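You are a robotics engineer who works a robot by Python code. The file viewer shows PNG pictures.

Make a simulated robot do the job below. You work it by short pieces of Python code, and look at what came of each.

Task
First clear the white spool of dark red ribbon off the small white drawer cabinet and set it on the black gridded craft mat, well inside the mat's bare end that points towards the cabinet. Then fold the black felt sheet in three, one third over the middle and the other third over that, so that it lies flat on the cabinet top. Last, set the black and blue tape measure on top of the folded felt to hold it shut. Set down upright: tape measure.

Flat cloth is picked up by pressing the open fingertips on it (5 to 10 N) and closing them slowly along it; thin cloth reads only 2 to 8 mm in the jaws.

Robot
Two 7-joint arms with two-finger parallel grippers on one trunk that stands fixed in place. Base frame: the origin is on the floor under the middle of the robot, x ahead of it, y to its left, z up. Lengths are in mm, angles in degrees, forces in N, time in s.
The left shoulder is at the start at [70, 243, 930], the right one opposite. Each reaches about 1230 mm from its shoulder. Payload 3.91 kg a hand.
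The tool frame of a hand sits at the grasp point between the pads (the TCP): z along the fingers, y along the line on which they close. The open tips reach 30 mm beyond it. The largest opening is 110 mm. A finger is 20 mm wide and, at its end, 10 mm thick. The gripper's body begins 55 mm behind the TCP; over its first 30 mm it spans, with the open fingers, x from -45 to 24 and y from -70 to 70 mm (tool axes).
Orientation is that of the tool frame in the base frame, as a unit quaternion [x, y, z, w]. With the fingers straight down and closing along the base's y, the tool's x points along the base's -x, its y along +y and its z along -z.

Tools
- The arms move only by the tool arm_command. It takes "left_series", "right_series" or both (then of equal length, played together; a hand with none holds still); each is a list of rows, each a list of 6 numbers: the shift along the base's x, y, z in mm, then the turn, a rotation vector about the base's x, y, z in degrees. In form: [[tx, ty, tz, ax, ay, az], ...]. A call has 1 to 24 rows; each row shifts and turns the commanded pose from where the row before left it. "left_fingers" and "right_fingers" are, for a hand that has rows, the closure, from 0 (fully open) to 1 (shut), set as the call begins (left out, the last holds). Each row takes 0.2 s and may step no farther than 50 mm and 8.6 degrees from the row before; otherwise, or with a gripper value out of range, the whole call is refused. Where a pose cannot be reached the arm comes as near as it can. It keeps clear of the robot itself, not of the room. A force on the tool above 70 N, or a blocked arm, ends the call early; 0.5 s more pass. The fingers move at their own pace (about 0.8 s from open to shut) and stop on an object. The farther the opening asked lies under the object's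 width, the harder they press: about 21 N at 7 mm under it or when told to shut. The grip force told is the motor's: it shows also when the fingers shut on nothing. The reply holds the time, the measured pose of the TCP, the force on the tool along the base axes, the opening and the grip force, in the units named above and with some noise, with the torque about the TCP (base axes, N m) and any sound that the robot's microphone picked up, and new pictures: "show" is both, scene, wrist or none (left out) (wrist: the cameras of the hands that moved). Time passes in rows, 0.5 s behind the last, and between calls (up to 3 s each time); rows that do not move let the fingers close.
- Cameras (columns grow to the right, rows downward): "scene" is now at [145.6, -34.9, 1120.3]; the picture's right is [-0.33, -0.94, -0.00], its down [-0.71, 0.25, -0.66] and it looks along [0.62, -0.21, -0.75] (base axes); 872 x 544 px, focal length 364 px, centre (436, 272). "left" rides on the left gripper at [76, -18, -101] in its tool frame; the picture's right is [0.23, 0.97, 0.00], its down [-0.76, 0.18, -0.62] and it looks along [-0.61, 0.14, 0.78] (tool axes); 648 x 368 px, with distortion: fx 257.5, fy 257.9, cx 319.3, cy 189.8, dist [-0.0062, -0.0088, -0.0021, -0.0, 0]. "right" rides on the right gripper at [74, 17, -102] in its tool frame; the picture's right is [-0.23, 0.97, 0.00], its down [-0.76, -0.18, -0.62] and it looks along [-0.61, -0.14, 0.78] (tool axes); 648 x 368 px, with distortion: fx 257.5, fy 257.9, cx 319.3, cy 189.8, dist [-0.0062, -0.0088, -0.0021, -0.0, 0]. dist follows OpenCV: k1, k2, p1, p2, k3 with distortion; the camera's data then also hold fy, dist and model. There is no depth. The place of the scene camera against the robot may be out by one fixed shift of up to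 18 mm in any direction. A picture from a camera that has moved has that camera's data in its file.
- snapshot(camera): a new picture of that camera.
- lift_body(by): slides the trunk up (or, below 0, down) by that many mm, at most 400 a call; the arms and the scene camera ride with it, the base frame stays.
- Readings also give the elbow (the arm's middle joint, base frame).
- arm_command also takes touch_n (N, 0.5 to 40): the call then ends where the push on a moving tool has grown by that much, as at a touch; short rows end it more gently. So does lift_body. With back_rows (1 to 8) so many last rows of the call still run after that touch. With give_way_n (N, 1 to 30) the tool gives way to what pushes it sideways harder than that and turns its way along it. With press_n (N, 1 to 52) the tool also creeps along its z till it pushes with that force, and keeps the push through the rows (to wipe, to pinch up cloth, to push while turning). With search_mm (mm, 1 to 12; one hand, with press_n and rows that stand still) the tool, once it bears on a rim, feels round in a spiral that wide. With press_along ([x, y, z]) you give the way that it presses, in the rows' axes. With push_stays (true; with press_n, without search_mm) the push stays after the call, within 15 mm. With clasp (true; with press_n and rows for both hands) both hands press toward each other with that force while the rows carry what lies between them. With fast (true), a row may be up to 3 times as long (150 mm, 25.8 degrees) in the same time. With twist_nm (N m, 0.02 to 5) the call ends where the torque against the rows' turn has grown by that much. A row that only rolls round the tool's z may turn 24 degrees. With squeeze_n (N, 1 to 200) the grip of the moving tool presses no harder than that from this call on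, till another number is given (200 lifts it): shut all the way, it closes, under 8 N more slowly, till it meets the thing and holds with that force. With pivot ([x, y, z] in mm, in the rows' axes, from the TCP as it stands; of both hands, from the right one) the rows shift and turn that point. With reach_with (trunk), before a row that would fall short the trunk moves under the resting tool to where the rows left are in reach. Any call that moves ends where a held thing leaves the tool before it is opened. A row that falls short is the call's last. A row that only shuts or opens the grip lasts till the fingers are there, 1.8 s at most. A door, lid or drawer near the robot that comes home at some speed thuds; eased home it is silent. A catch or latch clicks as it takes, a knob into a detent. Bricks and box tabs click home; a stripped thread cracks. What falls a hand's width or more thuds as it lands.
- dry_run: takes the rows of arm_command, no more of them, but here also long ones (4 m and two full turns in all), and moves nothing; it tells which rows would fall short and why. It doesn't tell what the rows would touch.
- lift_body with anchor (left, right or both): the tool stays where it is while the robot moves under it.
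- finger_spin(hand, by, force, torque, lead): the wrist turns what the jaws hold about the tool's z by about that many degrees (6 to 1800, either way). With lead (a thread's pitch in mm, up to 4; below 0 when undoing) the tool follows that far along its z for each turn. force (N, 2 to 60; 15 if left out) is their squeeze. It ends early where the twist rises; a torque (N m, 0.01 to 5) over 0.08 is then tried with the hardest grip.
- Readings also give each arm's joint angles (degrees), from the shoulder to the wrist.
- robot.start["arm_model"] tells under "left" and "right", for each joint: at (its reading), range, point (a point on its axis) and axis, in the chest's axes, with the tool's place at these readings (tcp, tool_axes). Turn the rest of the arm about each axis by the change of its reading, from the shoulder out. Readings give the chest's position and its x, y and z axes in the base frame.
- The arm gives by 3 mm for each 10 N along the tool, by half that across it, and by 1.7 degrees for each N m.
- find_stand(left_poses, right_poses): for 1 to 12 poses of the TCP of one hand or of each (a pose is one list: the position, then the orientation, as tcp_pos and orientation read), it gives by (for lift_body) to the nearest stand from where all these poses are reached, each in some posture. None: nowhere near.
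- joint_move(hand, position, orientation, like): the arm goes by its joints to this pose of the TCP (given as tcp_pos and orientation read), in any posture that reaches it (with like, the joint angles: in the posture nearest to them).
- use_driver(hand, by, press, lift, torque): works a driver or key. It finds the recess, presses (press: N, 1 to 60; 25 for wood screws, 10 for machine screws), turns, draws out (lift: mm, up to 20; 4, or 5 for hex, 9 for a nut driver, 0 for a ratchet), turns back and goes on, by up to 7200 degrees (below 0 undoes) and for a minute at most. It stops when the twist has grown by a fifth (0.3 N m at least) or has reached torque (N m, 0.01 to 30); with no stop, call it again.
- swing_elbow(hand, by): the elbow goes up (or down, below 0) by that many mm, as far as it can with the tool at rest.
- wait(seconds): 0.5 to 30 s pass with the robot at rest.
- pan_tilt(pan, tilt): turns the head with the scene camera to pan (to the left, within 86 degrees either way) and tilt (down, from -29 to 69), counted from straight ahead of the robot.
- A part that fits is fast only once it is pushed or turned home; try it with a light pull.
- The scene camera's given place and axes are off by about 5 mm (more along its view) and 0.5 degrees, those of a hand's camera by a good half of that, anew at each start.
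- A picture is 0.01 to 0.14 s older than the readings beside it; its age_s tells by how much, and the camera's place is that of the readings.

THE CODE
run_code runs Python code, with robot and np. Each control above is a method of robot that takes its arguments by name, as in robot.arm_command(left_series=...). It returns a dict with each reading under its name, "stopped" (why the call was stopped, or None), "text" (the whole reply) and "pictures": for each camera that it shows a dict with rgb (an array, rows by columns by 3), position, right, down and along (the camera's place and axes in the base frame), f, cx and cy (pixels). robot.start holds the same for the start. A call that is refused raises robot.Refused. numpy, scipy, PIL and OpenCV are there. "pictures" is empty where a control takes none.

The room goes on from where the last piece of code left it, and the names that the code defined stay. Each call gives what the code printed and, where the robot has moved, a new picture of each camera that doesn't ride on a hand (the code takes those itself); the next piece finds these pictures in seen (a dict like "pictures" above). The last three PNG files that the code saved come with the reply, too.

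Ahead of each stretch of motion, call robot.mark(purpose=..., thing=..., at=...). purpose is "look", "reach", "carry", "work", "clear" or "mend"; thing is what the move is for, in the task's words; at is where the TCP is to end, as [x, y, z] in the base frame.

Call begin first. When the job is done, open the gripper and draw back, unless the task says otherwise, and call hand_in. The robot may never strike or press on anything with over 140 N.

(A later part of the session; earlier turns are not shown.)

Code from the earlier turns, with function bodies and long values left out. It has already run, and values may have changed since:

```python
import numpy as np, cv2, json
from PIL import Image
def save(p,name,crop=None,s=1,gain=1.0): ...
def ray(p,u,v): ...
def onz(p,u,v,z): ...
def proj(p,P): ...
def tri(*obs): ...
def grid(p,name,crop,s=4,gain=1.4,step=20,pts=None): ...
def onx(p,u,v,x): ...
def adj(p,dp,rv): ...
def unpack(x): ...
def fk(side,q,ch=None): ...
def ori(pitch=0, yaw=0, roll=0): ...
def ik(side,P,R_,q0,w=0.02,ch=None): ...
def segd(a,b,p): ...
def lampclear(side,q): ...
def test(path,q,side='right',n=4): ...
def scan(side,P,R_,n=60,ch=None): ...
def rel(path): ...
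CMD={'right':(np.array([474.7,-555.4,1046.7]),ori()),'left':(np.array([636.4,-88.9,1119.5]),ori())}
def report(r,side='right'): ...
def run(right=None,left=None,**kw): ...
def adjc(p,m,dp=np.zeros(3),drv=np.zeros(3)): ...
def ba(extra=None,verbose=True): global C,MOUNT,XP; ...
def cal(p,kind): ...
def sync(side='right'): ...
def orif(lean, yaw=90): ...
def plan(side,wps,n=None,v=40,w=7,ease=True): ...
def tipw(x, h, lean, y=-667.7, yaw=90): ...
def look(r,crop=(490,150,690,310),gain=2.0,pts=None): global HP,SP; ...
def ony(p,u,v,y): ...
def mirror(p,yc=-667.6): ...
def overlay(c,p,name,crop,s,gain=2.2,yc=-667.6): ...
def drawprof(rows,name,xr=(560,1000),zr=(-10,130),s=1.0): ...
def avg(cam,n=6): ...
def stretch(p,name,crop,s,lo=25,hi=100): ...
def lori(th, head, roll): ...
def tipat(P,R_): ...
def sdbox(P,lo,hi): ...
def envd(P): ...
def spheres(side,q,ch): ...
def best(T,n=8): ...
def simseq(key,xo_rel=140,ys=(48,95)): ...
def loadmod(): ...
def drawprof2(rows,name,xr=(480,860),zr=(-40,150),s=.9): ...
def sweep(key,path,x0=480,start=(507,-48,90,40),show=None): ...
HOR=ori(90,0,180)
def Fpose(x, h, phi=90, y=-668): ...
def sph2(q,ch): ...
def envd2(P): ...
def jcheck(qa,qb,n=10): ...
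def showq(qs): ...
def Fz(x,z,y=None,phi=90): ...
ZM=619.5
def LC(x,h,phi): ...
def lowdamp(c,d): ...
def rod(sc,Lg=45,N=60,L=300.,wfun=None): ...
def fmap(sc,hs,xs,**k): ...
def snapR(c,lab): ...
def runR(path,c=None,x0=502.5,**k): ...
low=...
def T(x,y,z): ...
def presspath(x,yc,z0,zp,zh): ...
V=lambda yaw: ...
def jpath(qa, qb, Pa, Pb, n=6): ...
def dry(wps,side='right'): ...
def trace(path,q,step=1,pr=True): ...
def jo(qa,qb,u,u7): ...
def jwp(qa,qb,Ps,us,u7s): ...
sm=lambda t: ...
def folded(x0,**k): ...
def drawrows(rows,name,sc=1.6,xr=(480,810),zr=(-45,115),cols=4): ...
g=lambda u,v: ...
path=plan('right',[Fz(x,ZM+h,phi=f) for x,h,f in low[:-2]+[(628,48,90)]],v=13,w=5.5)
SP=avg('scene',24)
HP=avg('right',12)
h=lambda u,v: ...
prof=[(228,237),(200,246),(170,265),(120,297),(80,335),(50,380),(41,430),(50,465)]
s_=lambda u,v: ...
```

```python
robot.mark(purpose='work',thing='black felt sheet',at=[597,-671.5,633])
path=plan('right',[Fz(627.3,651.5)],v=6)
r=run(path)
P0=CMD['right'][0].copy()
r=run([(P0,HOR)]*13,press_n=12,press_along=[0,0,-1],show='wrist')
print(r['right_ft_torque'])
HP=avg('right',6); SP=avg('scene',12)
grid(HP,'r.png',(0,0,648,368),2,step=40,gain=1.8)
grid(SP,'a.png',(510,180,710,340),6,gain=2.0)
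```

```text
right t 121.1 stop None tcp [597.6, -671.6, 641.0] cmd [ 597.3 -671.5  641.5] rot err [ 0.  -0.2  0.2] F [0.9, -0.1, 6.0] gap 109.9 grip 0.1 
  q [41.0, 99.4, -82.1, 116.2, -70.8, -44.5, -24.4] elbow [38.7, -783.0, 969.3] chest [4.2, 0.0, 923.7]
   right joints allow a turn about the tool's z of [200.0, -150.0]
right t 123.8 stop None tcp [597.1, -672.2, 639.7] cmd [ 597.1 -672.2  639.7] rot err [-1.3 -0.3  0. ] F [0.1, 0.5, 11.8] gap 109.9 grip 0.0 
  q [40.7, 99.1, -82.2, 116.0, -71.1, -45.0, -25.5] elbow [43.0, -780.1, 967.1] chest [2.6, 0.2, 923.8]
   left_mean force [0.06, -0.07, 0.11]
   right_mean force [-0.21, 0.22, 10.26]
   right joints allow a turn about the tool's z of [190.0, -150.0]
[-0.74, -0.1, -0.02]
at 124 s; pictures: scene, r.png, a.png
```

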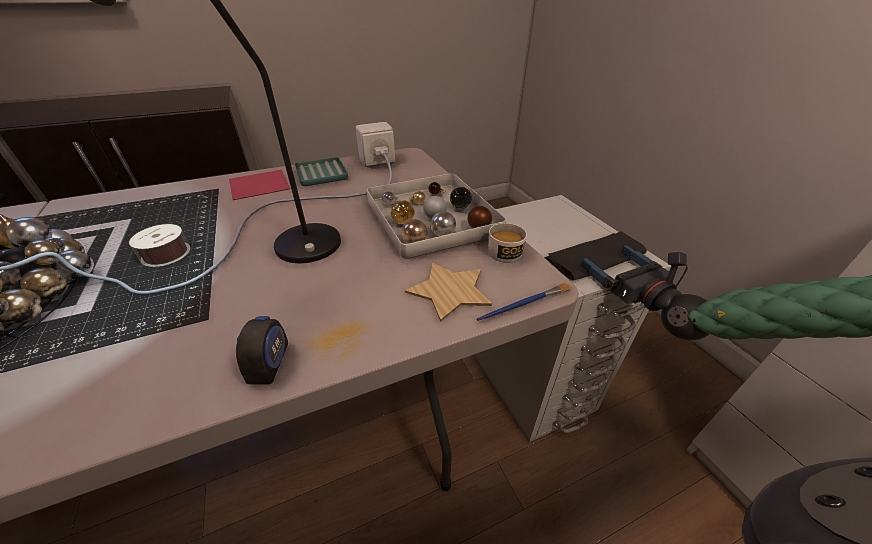

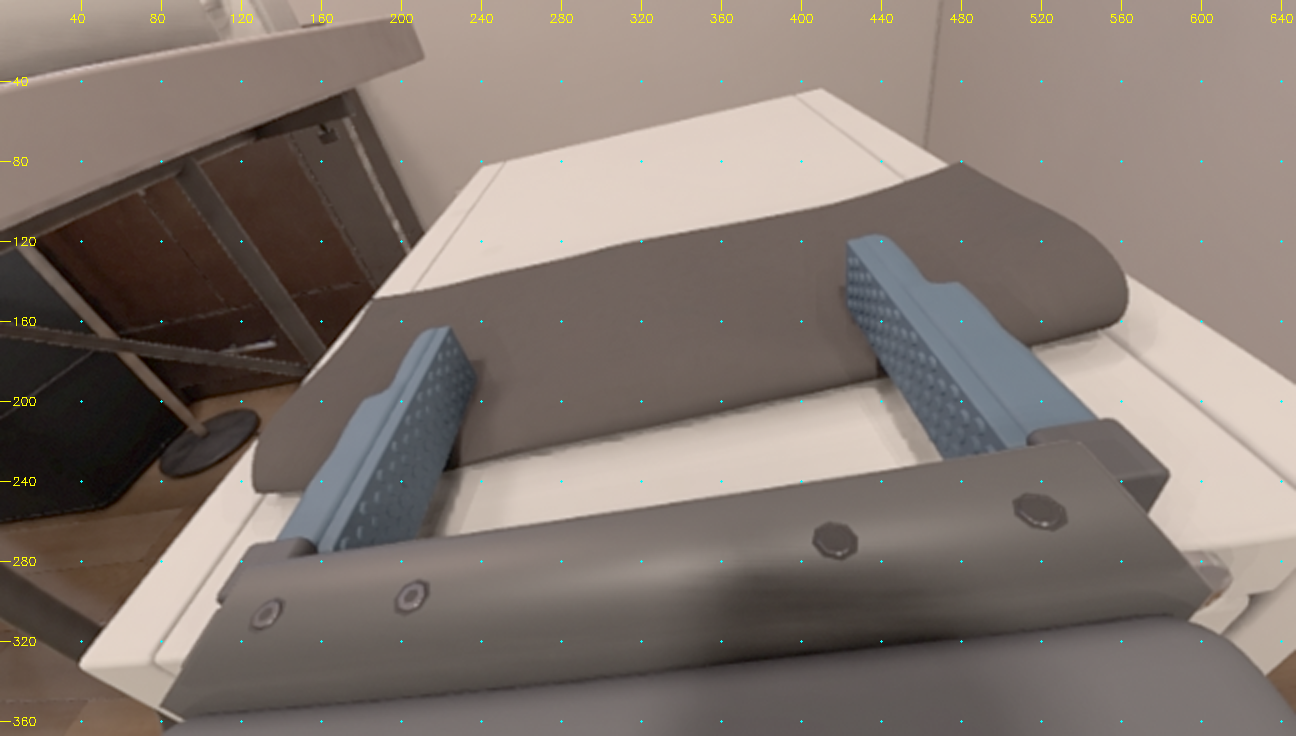

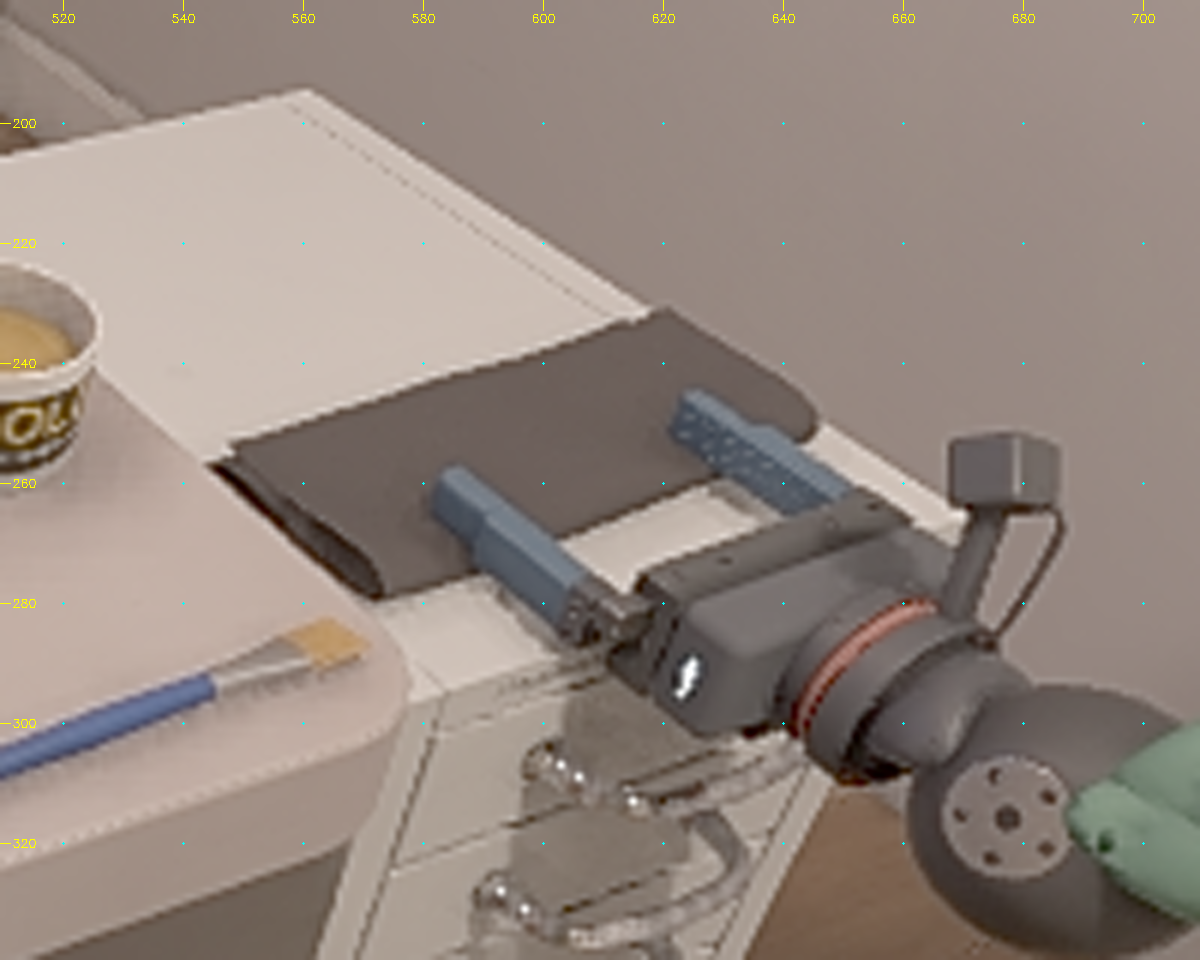

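```python
SP=avg('scene',30); HP=avg('right',12)
stretch(SP,'a.png',(535,225,655,290),10,lo=5,hi=60)
stretch(HP,'r.png',(110,70,590,270),3,lo=20,hi=70)
h=lambda u,v:(110+u/3-.5,70+v/3-.5)
print(r['text'])
```

```text
clock: 123.8
left_tcp_pos: [459.2, 473.2, 1110.7]
left_orientation: [0.0, 1.0, 0.0, -0.001]
left_force: [0.0, -0.7, 0.5]
left_mean force: [0.06, -0.07, 0.11]
left_ft_torque: [0.0, 0.0, 0.01]
left_finger_gap: 110.0
left_grasp_force: 0.0
left_joint angles: [168.9, 77.0, -128.7, 119.8, -56.2, 115.7, -135.1]
left_elbow: [120.4, 764.3, 1067.6]
right_tcp_pos: [597.1, -672.2, 639.7]
right_orientation: [0.705, 0.008, 0.709, 0.008]
right_force: [0.1, 0.5, 11.8]
right_mean force: [-0.21, 0.22, 10.26]
right_ft_torque: [-0.74, -0.1, -0.02]
right_finger_gap: 109.9
right_grasp_force: 0.0
right_joint angles: [40.7, 99.1, -82.2, 116.0, -71.1, -45.0, -25.5]
right_elbow: [43.0, -780.1, 967.1]
right joints allow a turn about the tool's z of: [190.0, -150.0]
trunk travel left (down, up): [-372.0, 568.0]
chest position: [2.6, 0.2, 923.8]
chest axes: [[1.0, 0.0, -0.0032], [0.0, 1.0, -0.0003], [0.0032, 0.0003, 1.0]]
head pan, tilt: [-23.9, 37.9]
at 124 s; pictures: a.png, r.png
```

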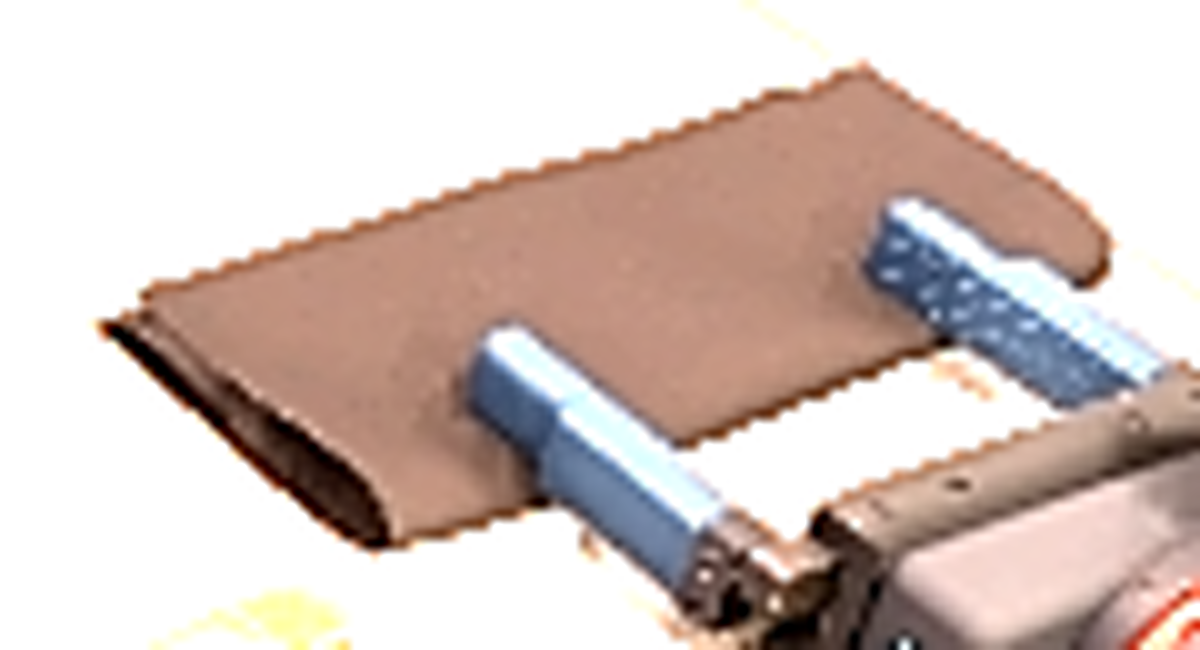

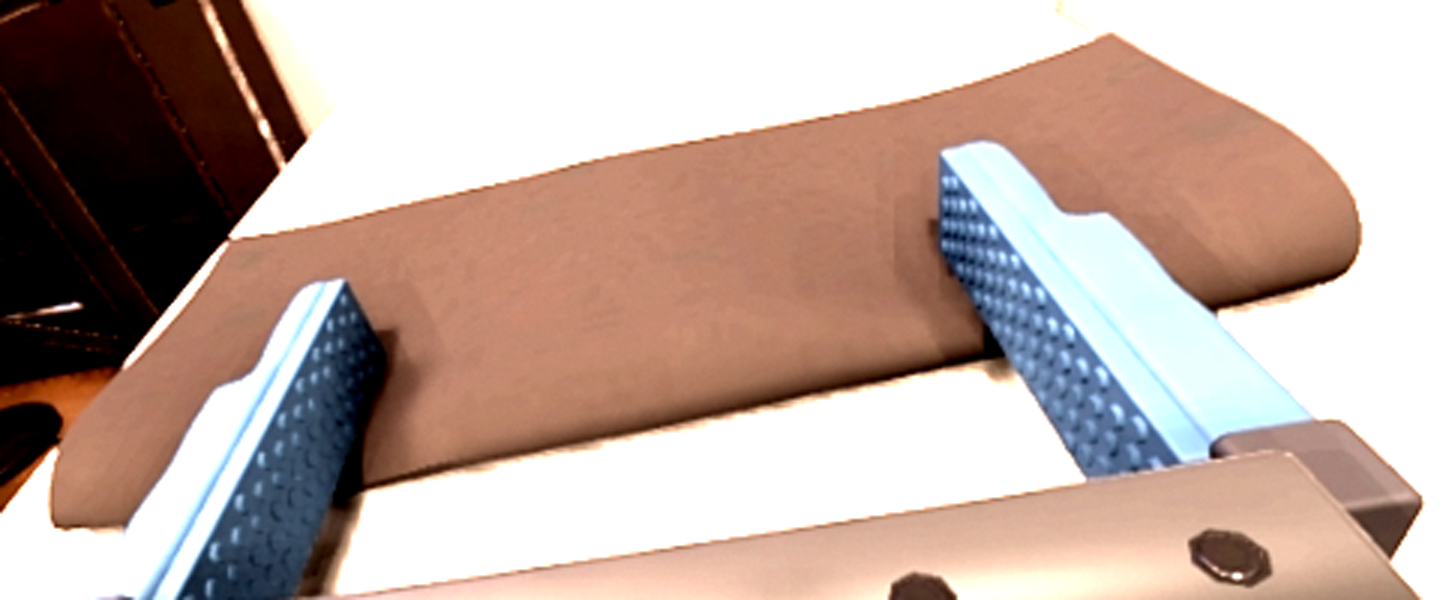

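```python
for u,v in [(58,527),(120,528),(370,487),(480,462),(600,437),(700,417),(850,388),(980,361),(1230,307),(1335,280)]:
    print('front tangent',onz(HP,*h(u,v),622).round(1))
for u,v in [(228,240),(350,222),(480,187),(600,160),(750,132),(900,101),(1000,72),(1112,34)]:
    print('far silhouette',onz(HP,*h(u,v),627).round(1),onz(HP,*h(u,v),634).round(1))
print(tri((HP,*h(228,240)),(SP,*s_(138,291))),tri((HP,*h(1112,34)),(SP,*s_(863,63))))
prof=[(1112,34),(1160,65),(1220,98),(1280,127),(1330,165),(1357,210),(1360,245),(1345,273)]
PP=np.array([ony(HP,*h(u,v),-788) for u,v in prof]); print(PP[:,[0,2]].round().tolist())
prof=[(228,240),(205,285),(165,330),(115,375),(75,425),(53,470),(52,520)]
PP=np.array([ony(HP,*h(u,v),-557) for u,v in prof]); print(PP[:,[0,2]].round().tolist())
for u,v in [(97,323),(138,291),(230,380),(320,440),(375,490),(393,535),(370,550),(300,505)]:
    print((u,v),ony(SP,*s_(u,v),-557).round(1))
```

```text
front tangent [ 593.9 -556.3  622. ]
front tangent [ 591.1 -571.5  622. ]
front tangent [ 592.1 -621.4  622. ]
front tangent [ 594.3 -641.7  622. ]
front tangent [ 595.9 -663.5  622. ]
front tangent [ 597.  -681.3  622. ]
front tangent [ 598.4 -707.3  622. ]
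front tangent [ 600.  -729.2  622. ]
front tangent [ 603.3 -770.7  622. ]
front tangent [ 605.7 -788.6  622. ]
far silhouette [ 700.  -547.7  627. ] [ 683.5 -559.2  634. ]
far silhouette [ 695.3 -588.2  627. ] [ 679.2 -596.4  634. ]
far silhouette [ 701.3 -626.2  627. ] [ 684.7 -631.3  634. ]
far silhouette [ 703.1 -661.3  627. ] [ 686.4 -663.5  634. ]
far silhouette [ 701.5 -703.3  627. ] [ 684.8 -702.1  634. ]
far silhouette [ 701.9 -743.3  627. ] [ 685.2 -738.8  634. ]
far silhouette [ 707.6 -771.1  627. ] [ 690.5 -764.4  634. ]
far silhouette [ 718.1 -804.6  627. ] [ 700.1 -795.1  634. ]
(array([ 686.3, -558.4,  634.9]), [2.0, 2.0]) (array([ 696. , -793.6,  636.7]), [1.3, 1.3])
[[687.0, 639.0], [665.0, 639.0], [644.0, 639.0], [627.0, 640.0], [614.0, 639.0], [606.0, 635.0], [603.0, 630.0], [604.0, 625.0]]
[[687.0, 633.0], [668.0, 630.0], [647.0, 631.0], [627.0, 633.0], [611.0, 633.0], [601.0, 631.0], [593.0, 624.0]]
(97, 323) [ 696. -557.  622.]
(138, 291) [ 685.4 -557.   638.4]
(230, 380) [ 650.7 -557.   636.1]
(320, 440) [ 620.7 -557.   640.1]
(375, 490) [ 602.2 -557.   639.5]
(393, 535) [ 594. -557.  633.]
(370, 550) [ 598.7 -557.   625.1]
(300, 505) [ 621.1 -557.   621.3]
at 124 s; pictures: none, as the robot has not moved
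```

```python
print('first crease right',onz(SP,*s_(785,92),627).round(1),'left',onz(SP,*s_(97,323),622).round(1))
robot.mark(purpose='work',thing='black felt sheet',at=[590,-672,634])
path=plan('right',[T(596.5,-672,645),T(594,-672,649),T(590.5,-672,648.5)],v=4)
r=run(path,show='wrist'); print(r['right_ft_torque'])
SP=avg('scene',24); HP=avg('right',10)
stretch(SP,'a.png',(535,225,655,290),10,lo=5,hi=60)
stretch(HP,'r.png',(110,70,590,270),3,lo=20,hi=70)
```

```text
first crease right [ 705.1 -781.   627. ] left [ 696.1 -557.   622. ]
right t 125.3 stop None tcp [592.1, -669.6, 642.6] cmd [ 590.5 -672.   648.5] rot err [0.2 0.2 0.2] F [0.5, -0.4, -0.3] gap 110.0 grip 0.1 
  q [40.6, 100.0, -82.1, 117.1, -70.6, -44.8, -24.5] elbow [36.7, -781.9, 974.9] chest [4.6, -0.5, 923.8]
   right joints allow a turn about the tool's z of [200.0, -150.0]
[0.01, 0.03, 0.03]
at 125 s; pictures: scene, a.png, r.png
```

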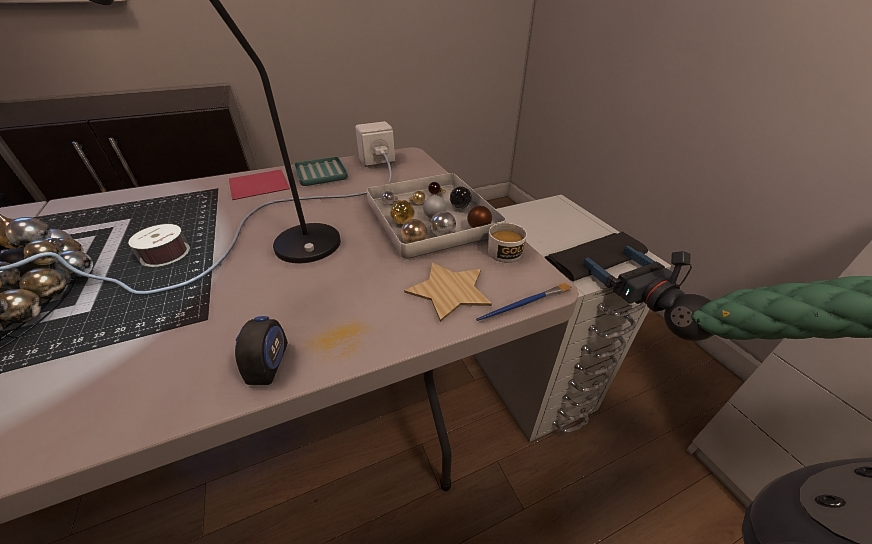

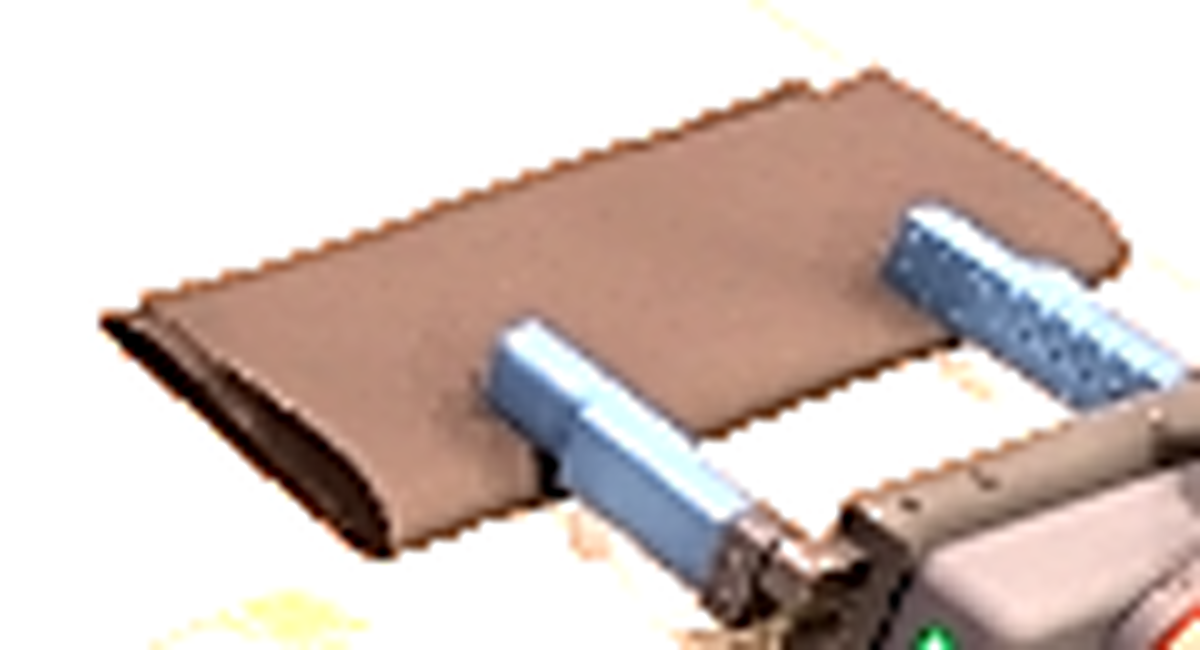

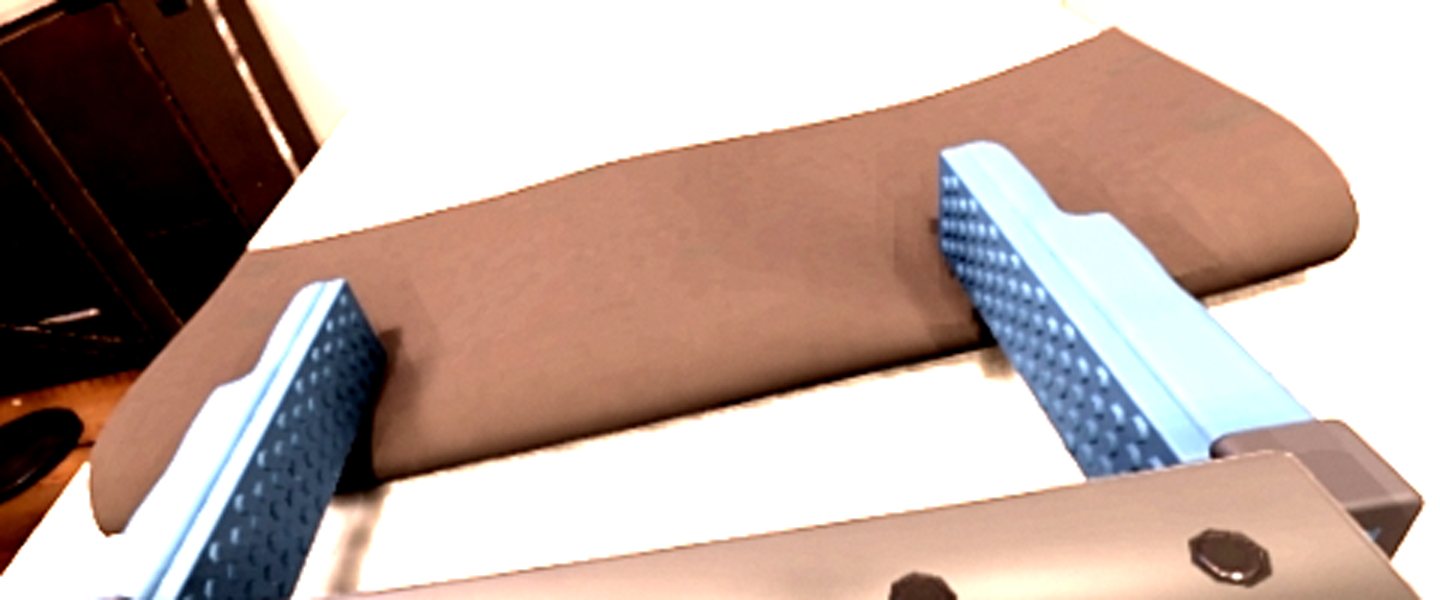

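```python
sync()
path=plan('right',[T(591,-671,649),T(588.5,-671.5,652)],v=4)
r=run(path,show='wrist'); print(r['right_ft_torque'])
SP=avg('scene',24); HP=avg('right',10)
stretch(SP,'a.png',(535,225,655,290),10,lo=5,hi=60)
stretch(HP,'r.png',(110,70,590,270),3,lo=20,hi=70)
```

```text
right t 126.6 stop None tcp [588.4, -673.1, 652.9] cmd [ 588.5 -671.5  652. ] rot err [0.2 0.2 0.2] F [-0.7, 0.0, 0.2] gap 110.0 grip 0.1 
  q [40.7, 101.1, -81.7, 117.7, -70.6, -44.3, -24.1] elbow [30.4, -780.7, 979.2] chest [4.5, -0.5, 923.8]
   right joints allow a turn about the tool's z of [200.0, -150.0]
[0.01, 0.01, 0.01]
at 127 s; pictures: scene, a.png, r.png
```

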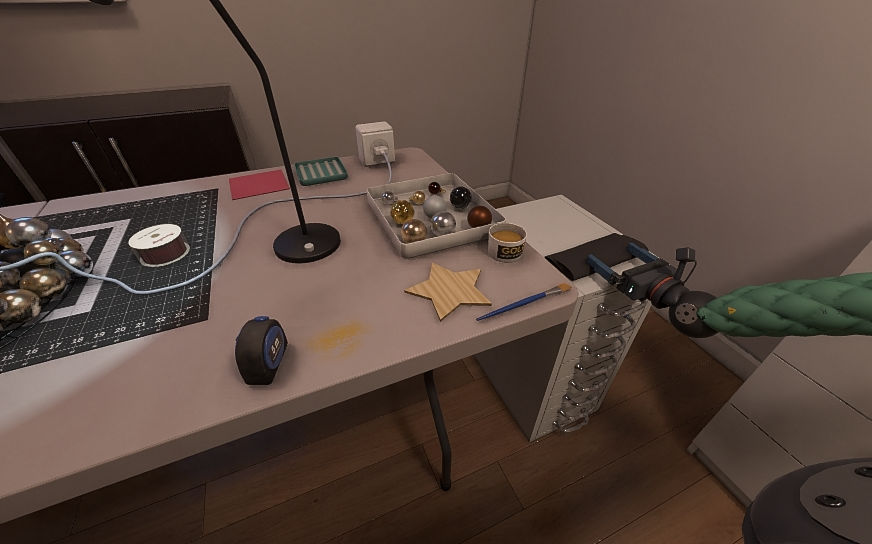

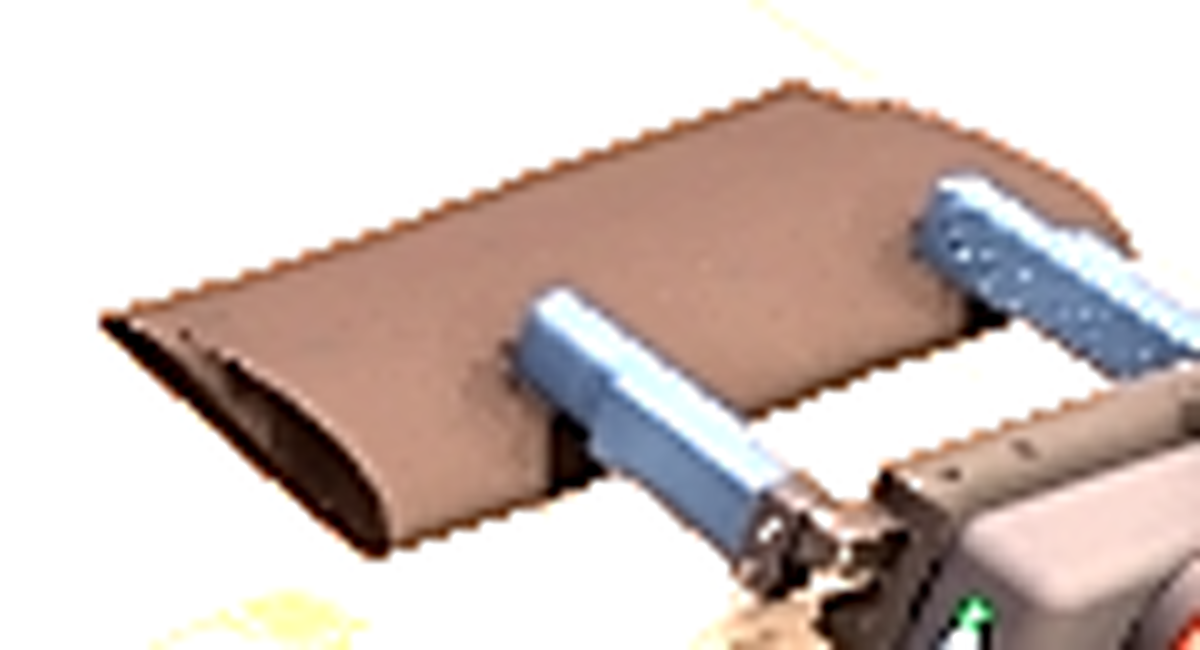

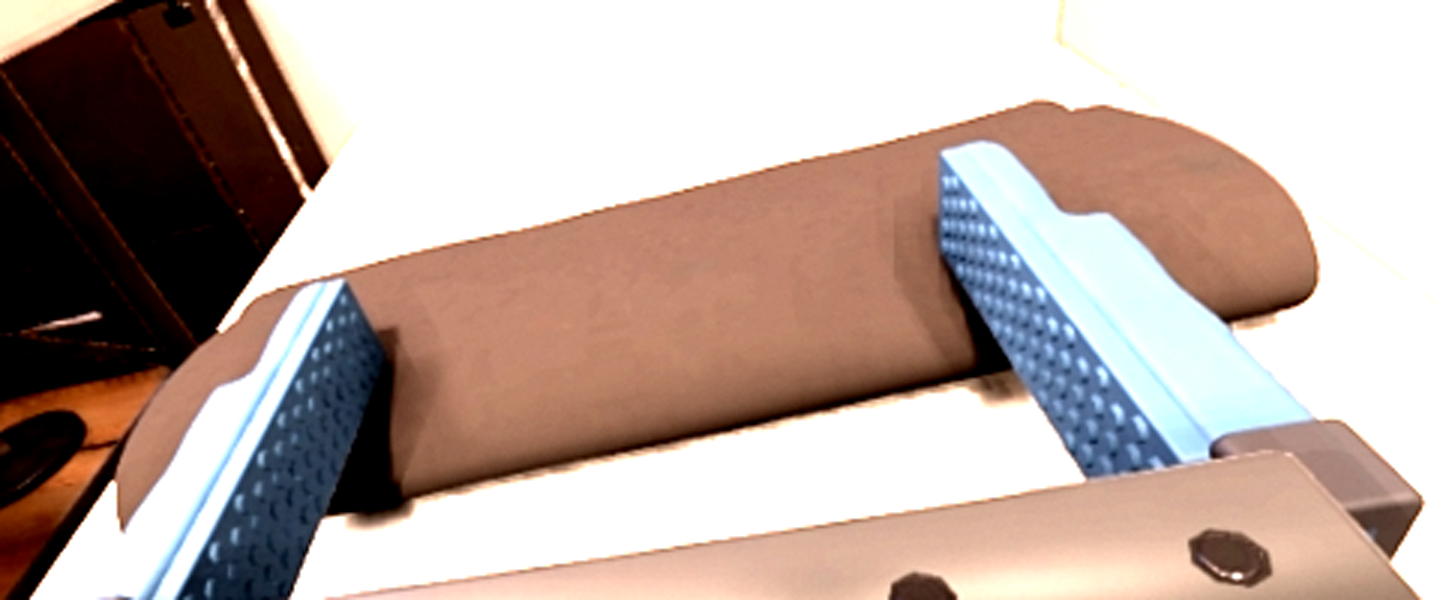

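```python
for u,v in [(405,498),(500,477),(600,454),(700,432),(850,398),(970,373),(1235,319),(1300,303)]:
    print('front tangent',onz(HP,*h(u,v),623).round(1))
for u,v in [(270,293),(400,259),(500,233),(600,209),(750,174),(900,139),(1035,101)]:
    print('far silhouette',onz(HP,*h(u,v),626).round(1))
prof=[(1035,101),(1060,104),(1072,111),(1110,106),(1180,122),(1240,152),(1285,190),(1312,235),(1318,270),(1308,298)]
PP=np.array([ony(HP,*h(u,v),-789) for u,v in prof]); print(PP[:,[0,2]].round().tolist())
prof=[(270,293),(250,303),(232,327),(200,350),(160,392),(128,440),(116,485),(122,527)]
PP=np.array([ony(HP,*h(u,v),-555) for u,v in prof]); print(PP[:,[0,2]].round().tolist())
for u,v in [(98,318),(185,333),(232,365),(300,405),(360,460),(392,520),(375,555),(300,505)]:
    print((u,v),ony(SP,*s_(u,v),-557).round(1))
print(onz(SP,*s_(795,80),627).round(1),onz(SP,*s_(860,103),629).round(1))
```

```text
front tangent [ 591.9 -620.5  623. ]
front tangent [ 593.4 -640.2  623. ]
front tangent [ 595.1 -660.5  623. ]
front tangent [ 596.4 -680.3  623. ]
front tangent [ 598.7 -709.2  623. ]
front tangent [ 599.8 -731.6  623. ]
front tangent [ 601.7 -778.7  623. ]
front tangent [ 602.8 -790.3  623. ]
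far silhouette [ 683.5 -555.8  626. ]
far silhouette [ 687.4 -597.   626. ]
far silhouette [ 690.3 -628.   626. ]
far silhouette [ 691.8 -658.4  626. ]
far silhouette [ 693.4 -702.3  626. ]
far silhouette [ 694.9 -744.4  626. ]
far silhouette [ 700.1 -782.4  626. ]
[[715.0, 619.0], [700.0, 624.0], [692.0, 625.0], [674.0, 633.0], [646.0, 640.0], [626.0, 642.0], [612.0, 641.0], [604.0, 637.0], [600.0, 632.0], [600.0, 626.0]]
[[685.0, 625.0], [674.0, 629.0], [662.0, 630.0], [646.0, 634.0], [627.0, 636.0], [611.0, 635.0], [601.0, 631.0], [595.0, 625.0]]
(98, 318) [ 695.9 -557.   623. ]
(185, 333) [ 667.6 -557.   637.6]
(232, 365) [ 651.2 -557.   639.6]
(300, 405) [ 628.9 -557.   643.7]
(360, 460) [ 608.4 -557.   642.9]
(392, 520) [ 595.4 -557.   635.7]
(375, 555) [ 597.  -557.   624.6]
(300, 505) [ 621.  -557.   620.9]
[ 707.6 -786.4  627. ] [ 690.3 -790.6  629. ]
at 127 s; pictures: none, as the robot has not moved
```

```python
SP=avg('scene',60); HP=avg('right',30)
def enh(p,name,crop,s,lo,hi,sig=.6):
    x0,y0,x1,y1=crop; im=p['rgb'][y0:y1,x0:x1].astype(np.float32).mean(2)
    im=cv2.GaussianBlur(im,(0,0),sig); im=np.clip((im-lo)/(hi-lo),0,1)*255
    Image.fromarray(cv2.resize(im.astype(np.uint8),None,fx=s,fy=s,interpolation=cv2.INTER_CUBIC)).save(name)
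a=SP['rgb'][245:255,590:600].mean(); b=HP['rgb'][150:180,300:380].mean(); print(a,b)
enh(SP,'a.png',(535,225,655,290),10,a-8,a+8,.3)
enh(HP,'r.png',(110,70,590,270),3,b-9,b+9,.5)
stretch(SP,'b.png',(540,248,585,286),24,lo=0,hi=45)
```

```text
37.892944444444446 48.351791666666664
at 127 s; pictures: a.png, r.png, b.png
```

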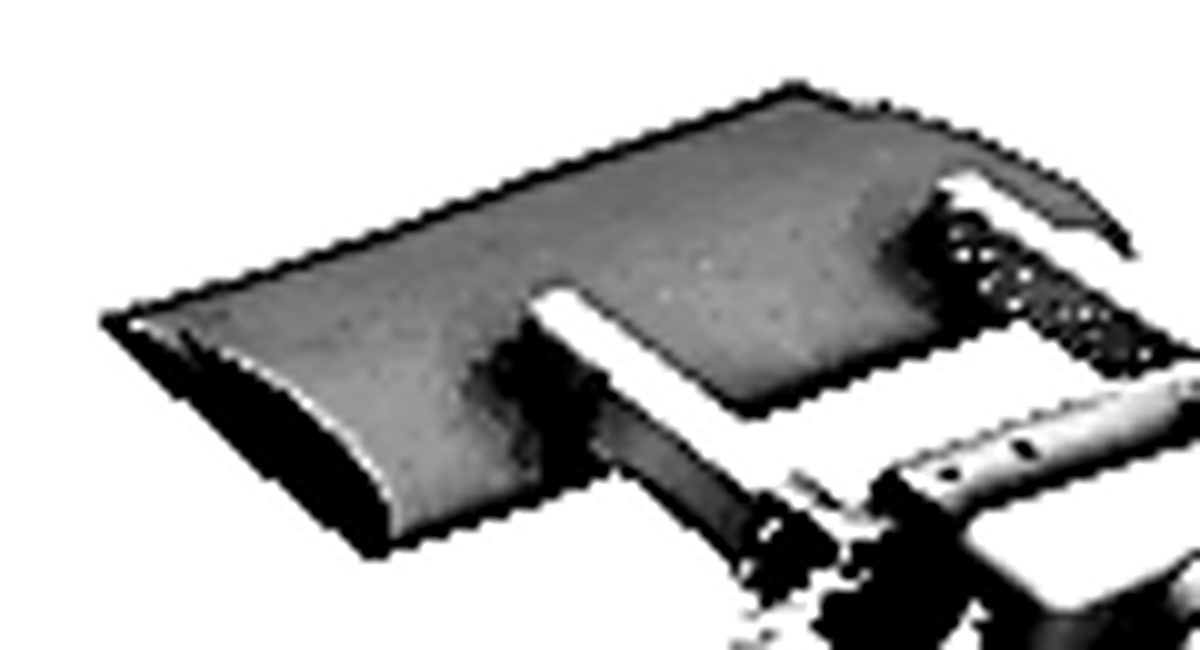

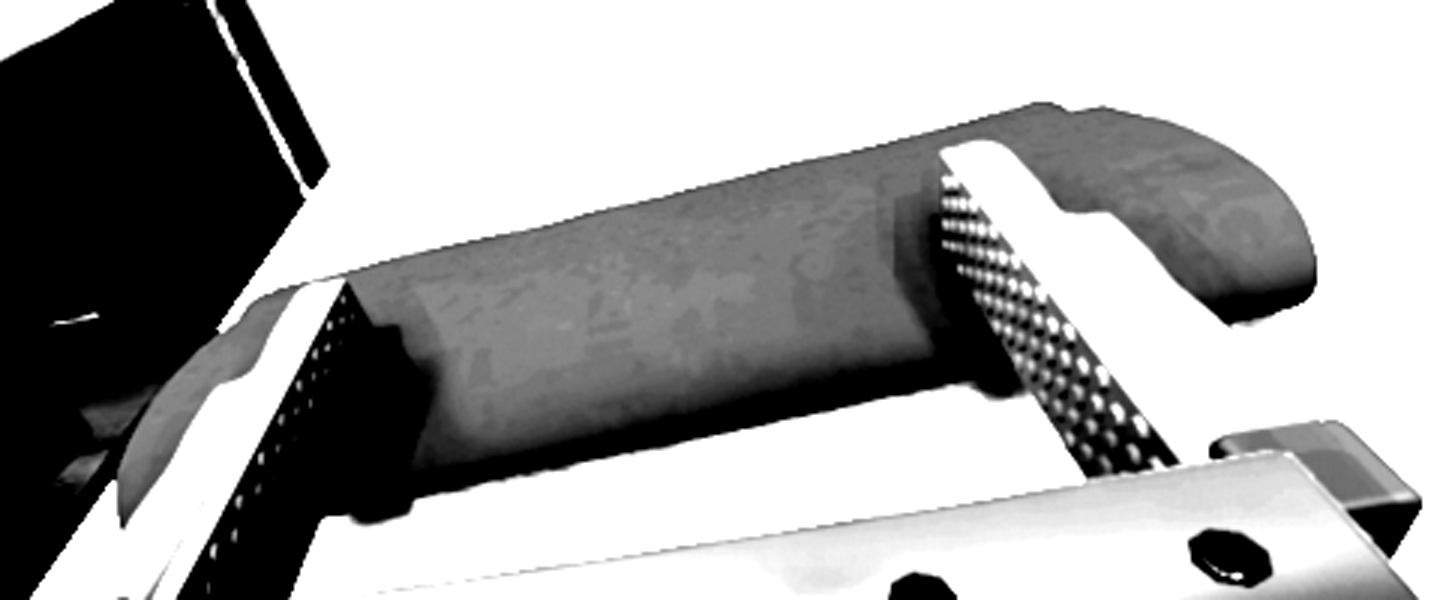

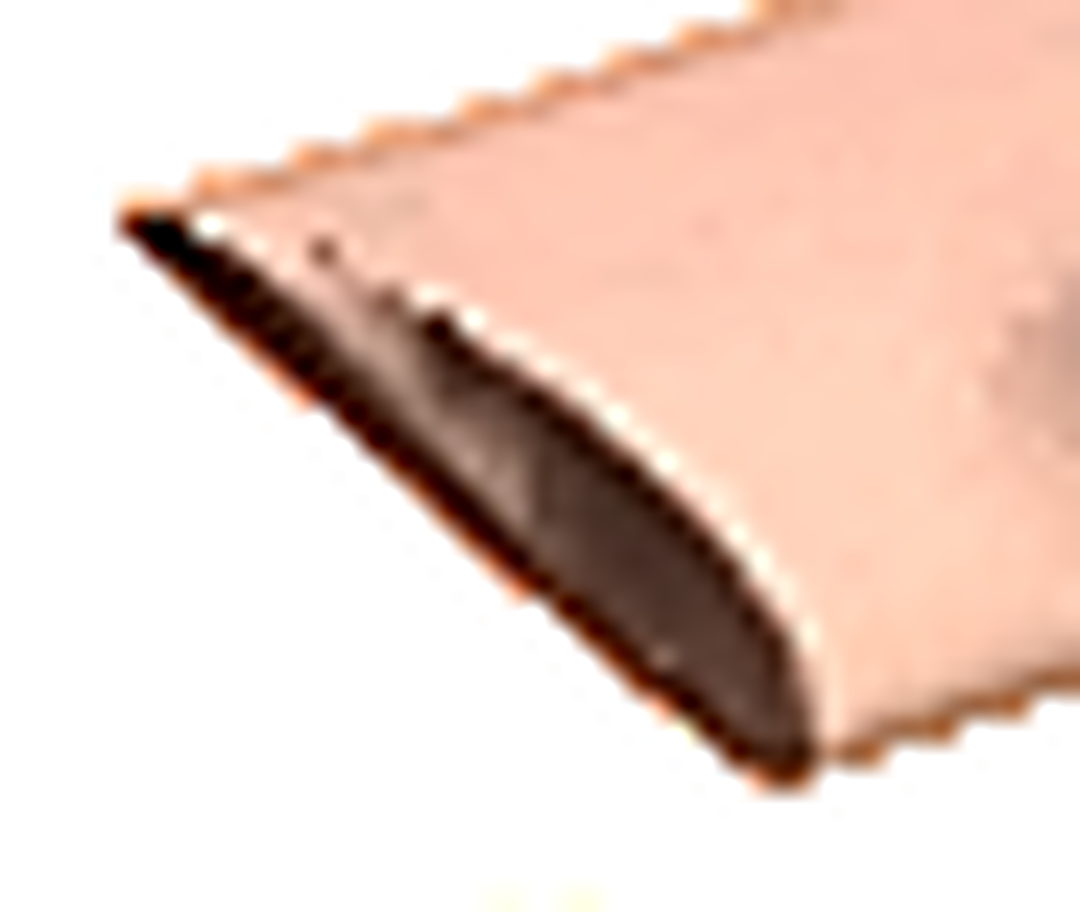

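```python
P0=CMD['right'][0].copy()
r=run([(P0,HOR)]*15,press_n=12,press_along=[0,0,-1],show='wrist')
print(r['right_ft_torque'])
SP=avg('scene',24); HP=avg('right',10)
stretch(SP,'a.png',(535,225,655,290),10,lo=5,hi=60)
stretch(HP,'r.png',(110,70,590,270),3,lo=20,hi=70)
```

```text
right t 129.6 stop None tcp [588.6, -671.9, 634.0] cmd [ 588.6 -671.9  634. ] rot err [ 0.5 -0.3  0. ] F [-1.4, -2.6, 11.7] gap 109.9 grip 0.0 
  q [39.8, 99.4, -82.6, 116.3, -72.0, -46.3, -23.1] elbow [40.7, -781.5, 969.5] chest [2.6, -1.9, 924.3]
   left_mean force [-0.18, 0.0, 0.0]
   right_mean force [-0.61, -0.83, 5.89]
   right joints allow a turn about the tool's z of [190.0, -150.0]
[0.22, -0.14, -0.03]
at 130 s; pictures: scene, a.png, r.png
```

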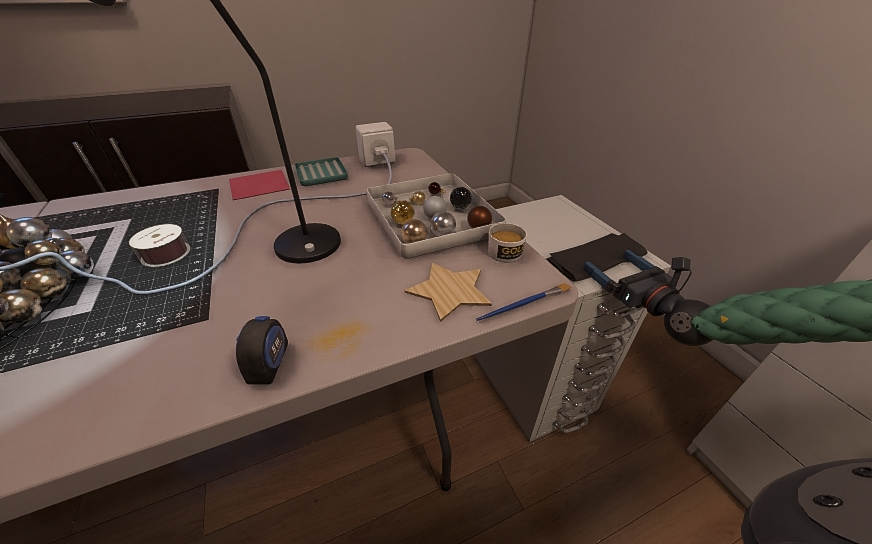

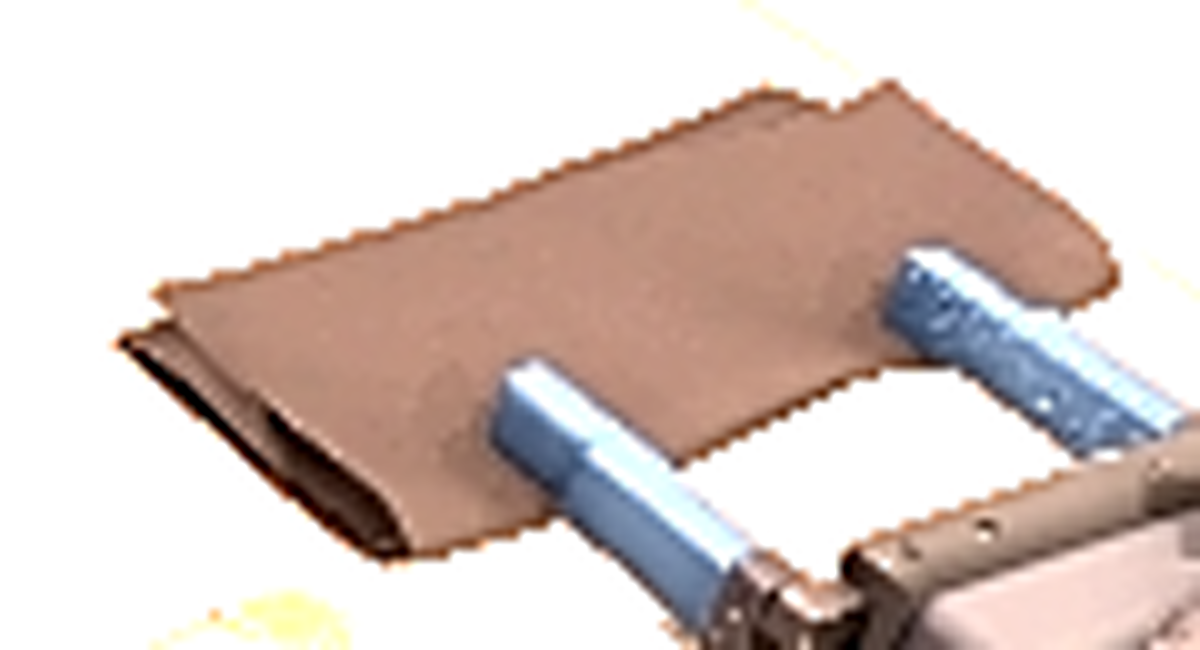

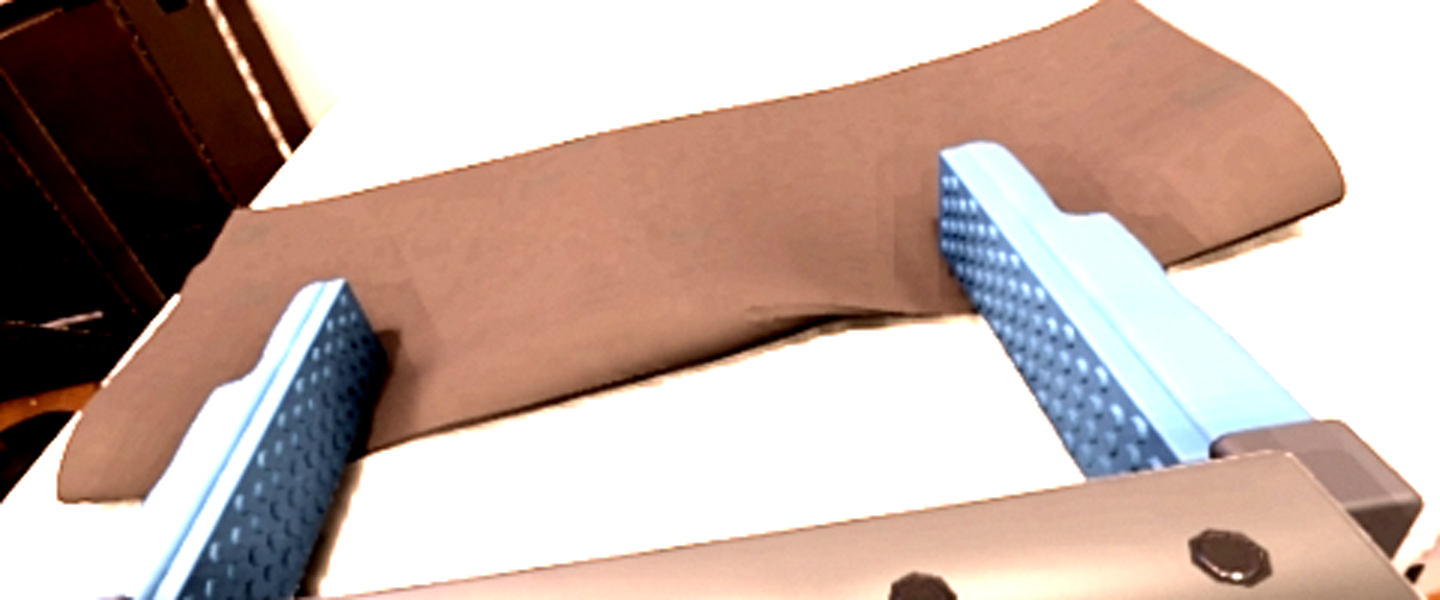

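```python
for u,v in [(60,500),(140,502),(370,452),(480,420),(600,390),(700,362),(780,335),(830,322),(900,317),(970,313),(1170,266),(1260,235),(1340,203)]:
    print('front tangent',onz(HP,*h(u,v),621).round(1))
for u,v in [(748,310),(800,305),(850,307),(900,313)]:
    print('kink',onz(HP,*h(u,v),626).round(1))
for u,v in [(238,207),(400,180),(500,156),(600,134),(750,105),(900,72),(1050,27),(1120,-5)]:
    print('far silhouette',onz(HP,*h(u,v),626).round(1),onz(HP,*h(u,v),636).round(1))
print(tri((HP,*h(238,207)),(SP,*s_(152,292))),tri((HP,*h(1120,-5)),(SP,*s_(890,78))))
for u,v in [(113,342),(152,292),(250,395),(330,455),(390,500),(410,550),(375,560),(300,505)]:
    print((u,v),ony(SP,*s_(u,v),-557).round(1))
print(onz(SP,*s_(770,88),626).round(1))
grid(HP,'r.png',(0,0,648,368),2,step=40,gain=1.8)
```

```text
front tangent [ 590.3 -555.5  621. ]
front tangent [ 585.6 -576.3  621. ]
front tangent [ 588.1 -622.4  621. ]
front tangent [ 591.4 -642.9  621. ]
front tangent [ 593.6 -665.1  621. ]
front tangent [ 596.2 -683.3  621. ]
front tangent [ 599.6 -697.9  621. ]
front tangent [ 600.6 -706.9  621. ]
front tangent [ 598.2 -718.4  621. ]
front tangent [ 595.7 -729.2  621. ]
front tangent [ 598.1 -761.9  621. ]
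front tangent [ 601.7 -777.9  621. ]
front tangent [ 606.2 -793.3  621. ]
kink [ 601.9 -693.2  626. ]
kink [ 600.4 -702.1  626. ]
kink [ 597.  -709.9  626. ]
kink [ 592.8 -717.1  626. ]
far silhouette [ 711.  -543.9  626. ] [ 683.1 -562.4  636. ]
far silhouette [ 701.4 -601.8  626. ] [ 674.7 -613.   636. ]
far silhouette [ 701.6 -632.9  626. ] [ 674.9 -640.2  636. ]
far silhouette [ 700.4 -662.9  626. ] [ 673.9 -666.5  636. ]
far silhouette [ 695.8 -705.   626. ] [ 669.9 -703.3  636. ]
far silhouette [ 694.4 -744.3  626. ] [ 668.6 -737.6  636. ]
far silhouette [ 701.2 -784.7  626. ] [ 674.6 -772.9  636. ]
far silhouette [ 712.5 -807.4  626. ] [ 684.4 -792.8  636. ]
(array([ 685.1, -561.5,  636.1]), [0.8, 0.8]) (array([ 688.7, -795.8,  635.7]), [1.4, 1.4])
(113, 342) [ 689.2 -557.   621.1]
(152, 292) [ 680.7 -557.   641.3]
(250, 395) [ 643.6 -557.   636.9]
(330, 455) [ 616.7 -557.   638.9]
(390, 500) [ 597.3 -557.   640.3]
(410, 550) [ 588.3 -557.   633.1]
(375, 560) [ 596.4 -557.   624.1]
(300, 505) [ 620.8 -557.   621.6]
[ 709.1 -780.4  626. ]
at 130 s; pictures: r.png
```

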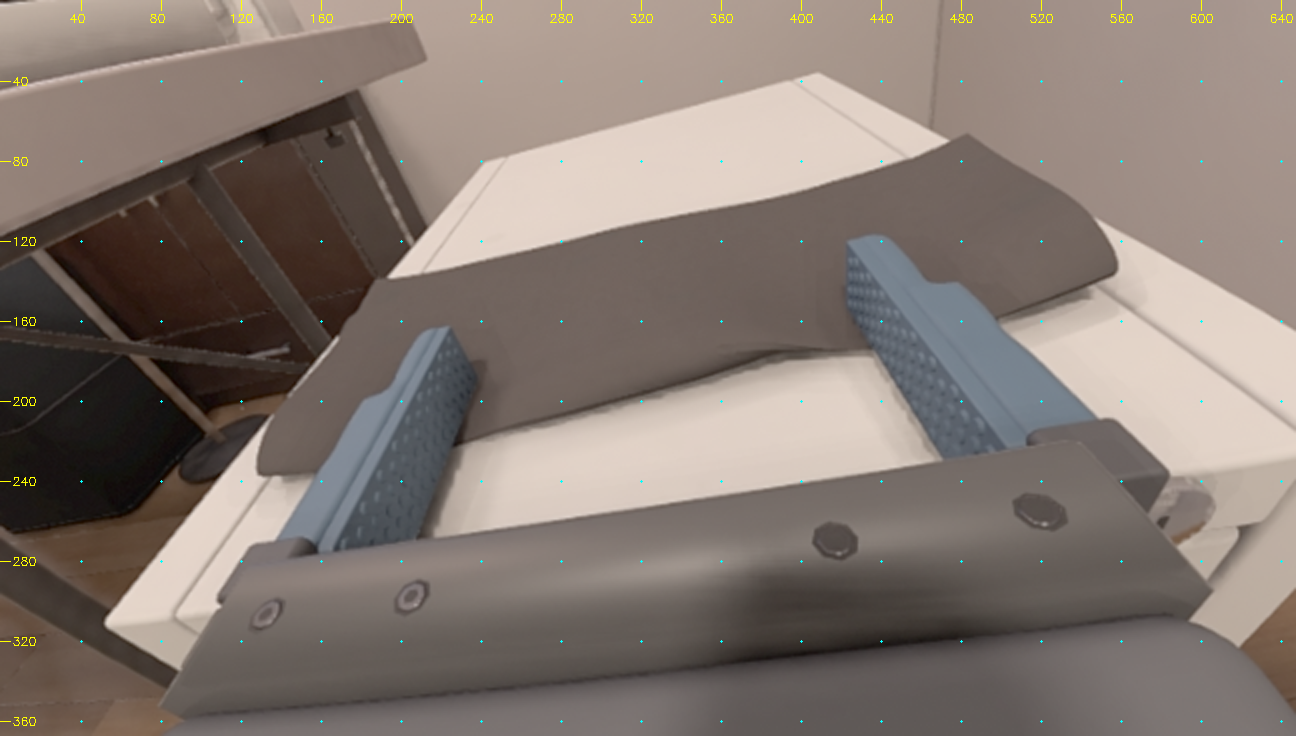

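```python
robot.mark(purpose='work',thing='black felt sheet',at=[591,-714,634])
path=plan('right',[T(588.6,-672,652),T(589,-678,663),T(590.5,-700,666),T(591,-713,664)],v=11)
r=run(path,show='wrist'); sync()
SP=avg('scene',24); HP=avg('right',10)
stretch(SP,'a.png',(535,225,655,290),10,lo=5,hi=60)
grid(HP,'r.png',(0,0,648,368),2,step=40,gain=1.8)
```

```text
right t 131.9 stop None tcp [591.6, -713.2, 658.8] cmd [ 591. -713.  664.] rot err [0.2 0.2 0.1] F [0.9, 0.3, 0.3] gap 110.0 grip 0.1 
  q [40.2, 102.2, -80.7, 113.9, -75.0, -42.5, -17.4] elbow [25.5, -780.5, 988.7] chest [3.5, -1.5, 924.4]
   right joints allow a turn about the tool's z of [190.0, -150.0]
at 132 s; pictures: scene, a.png, r.png
```

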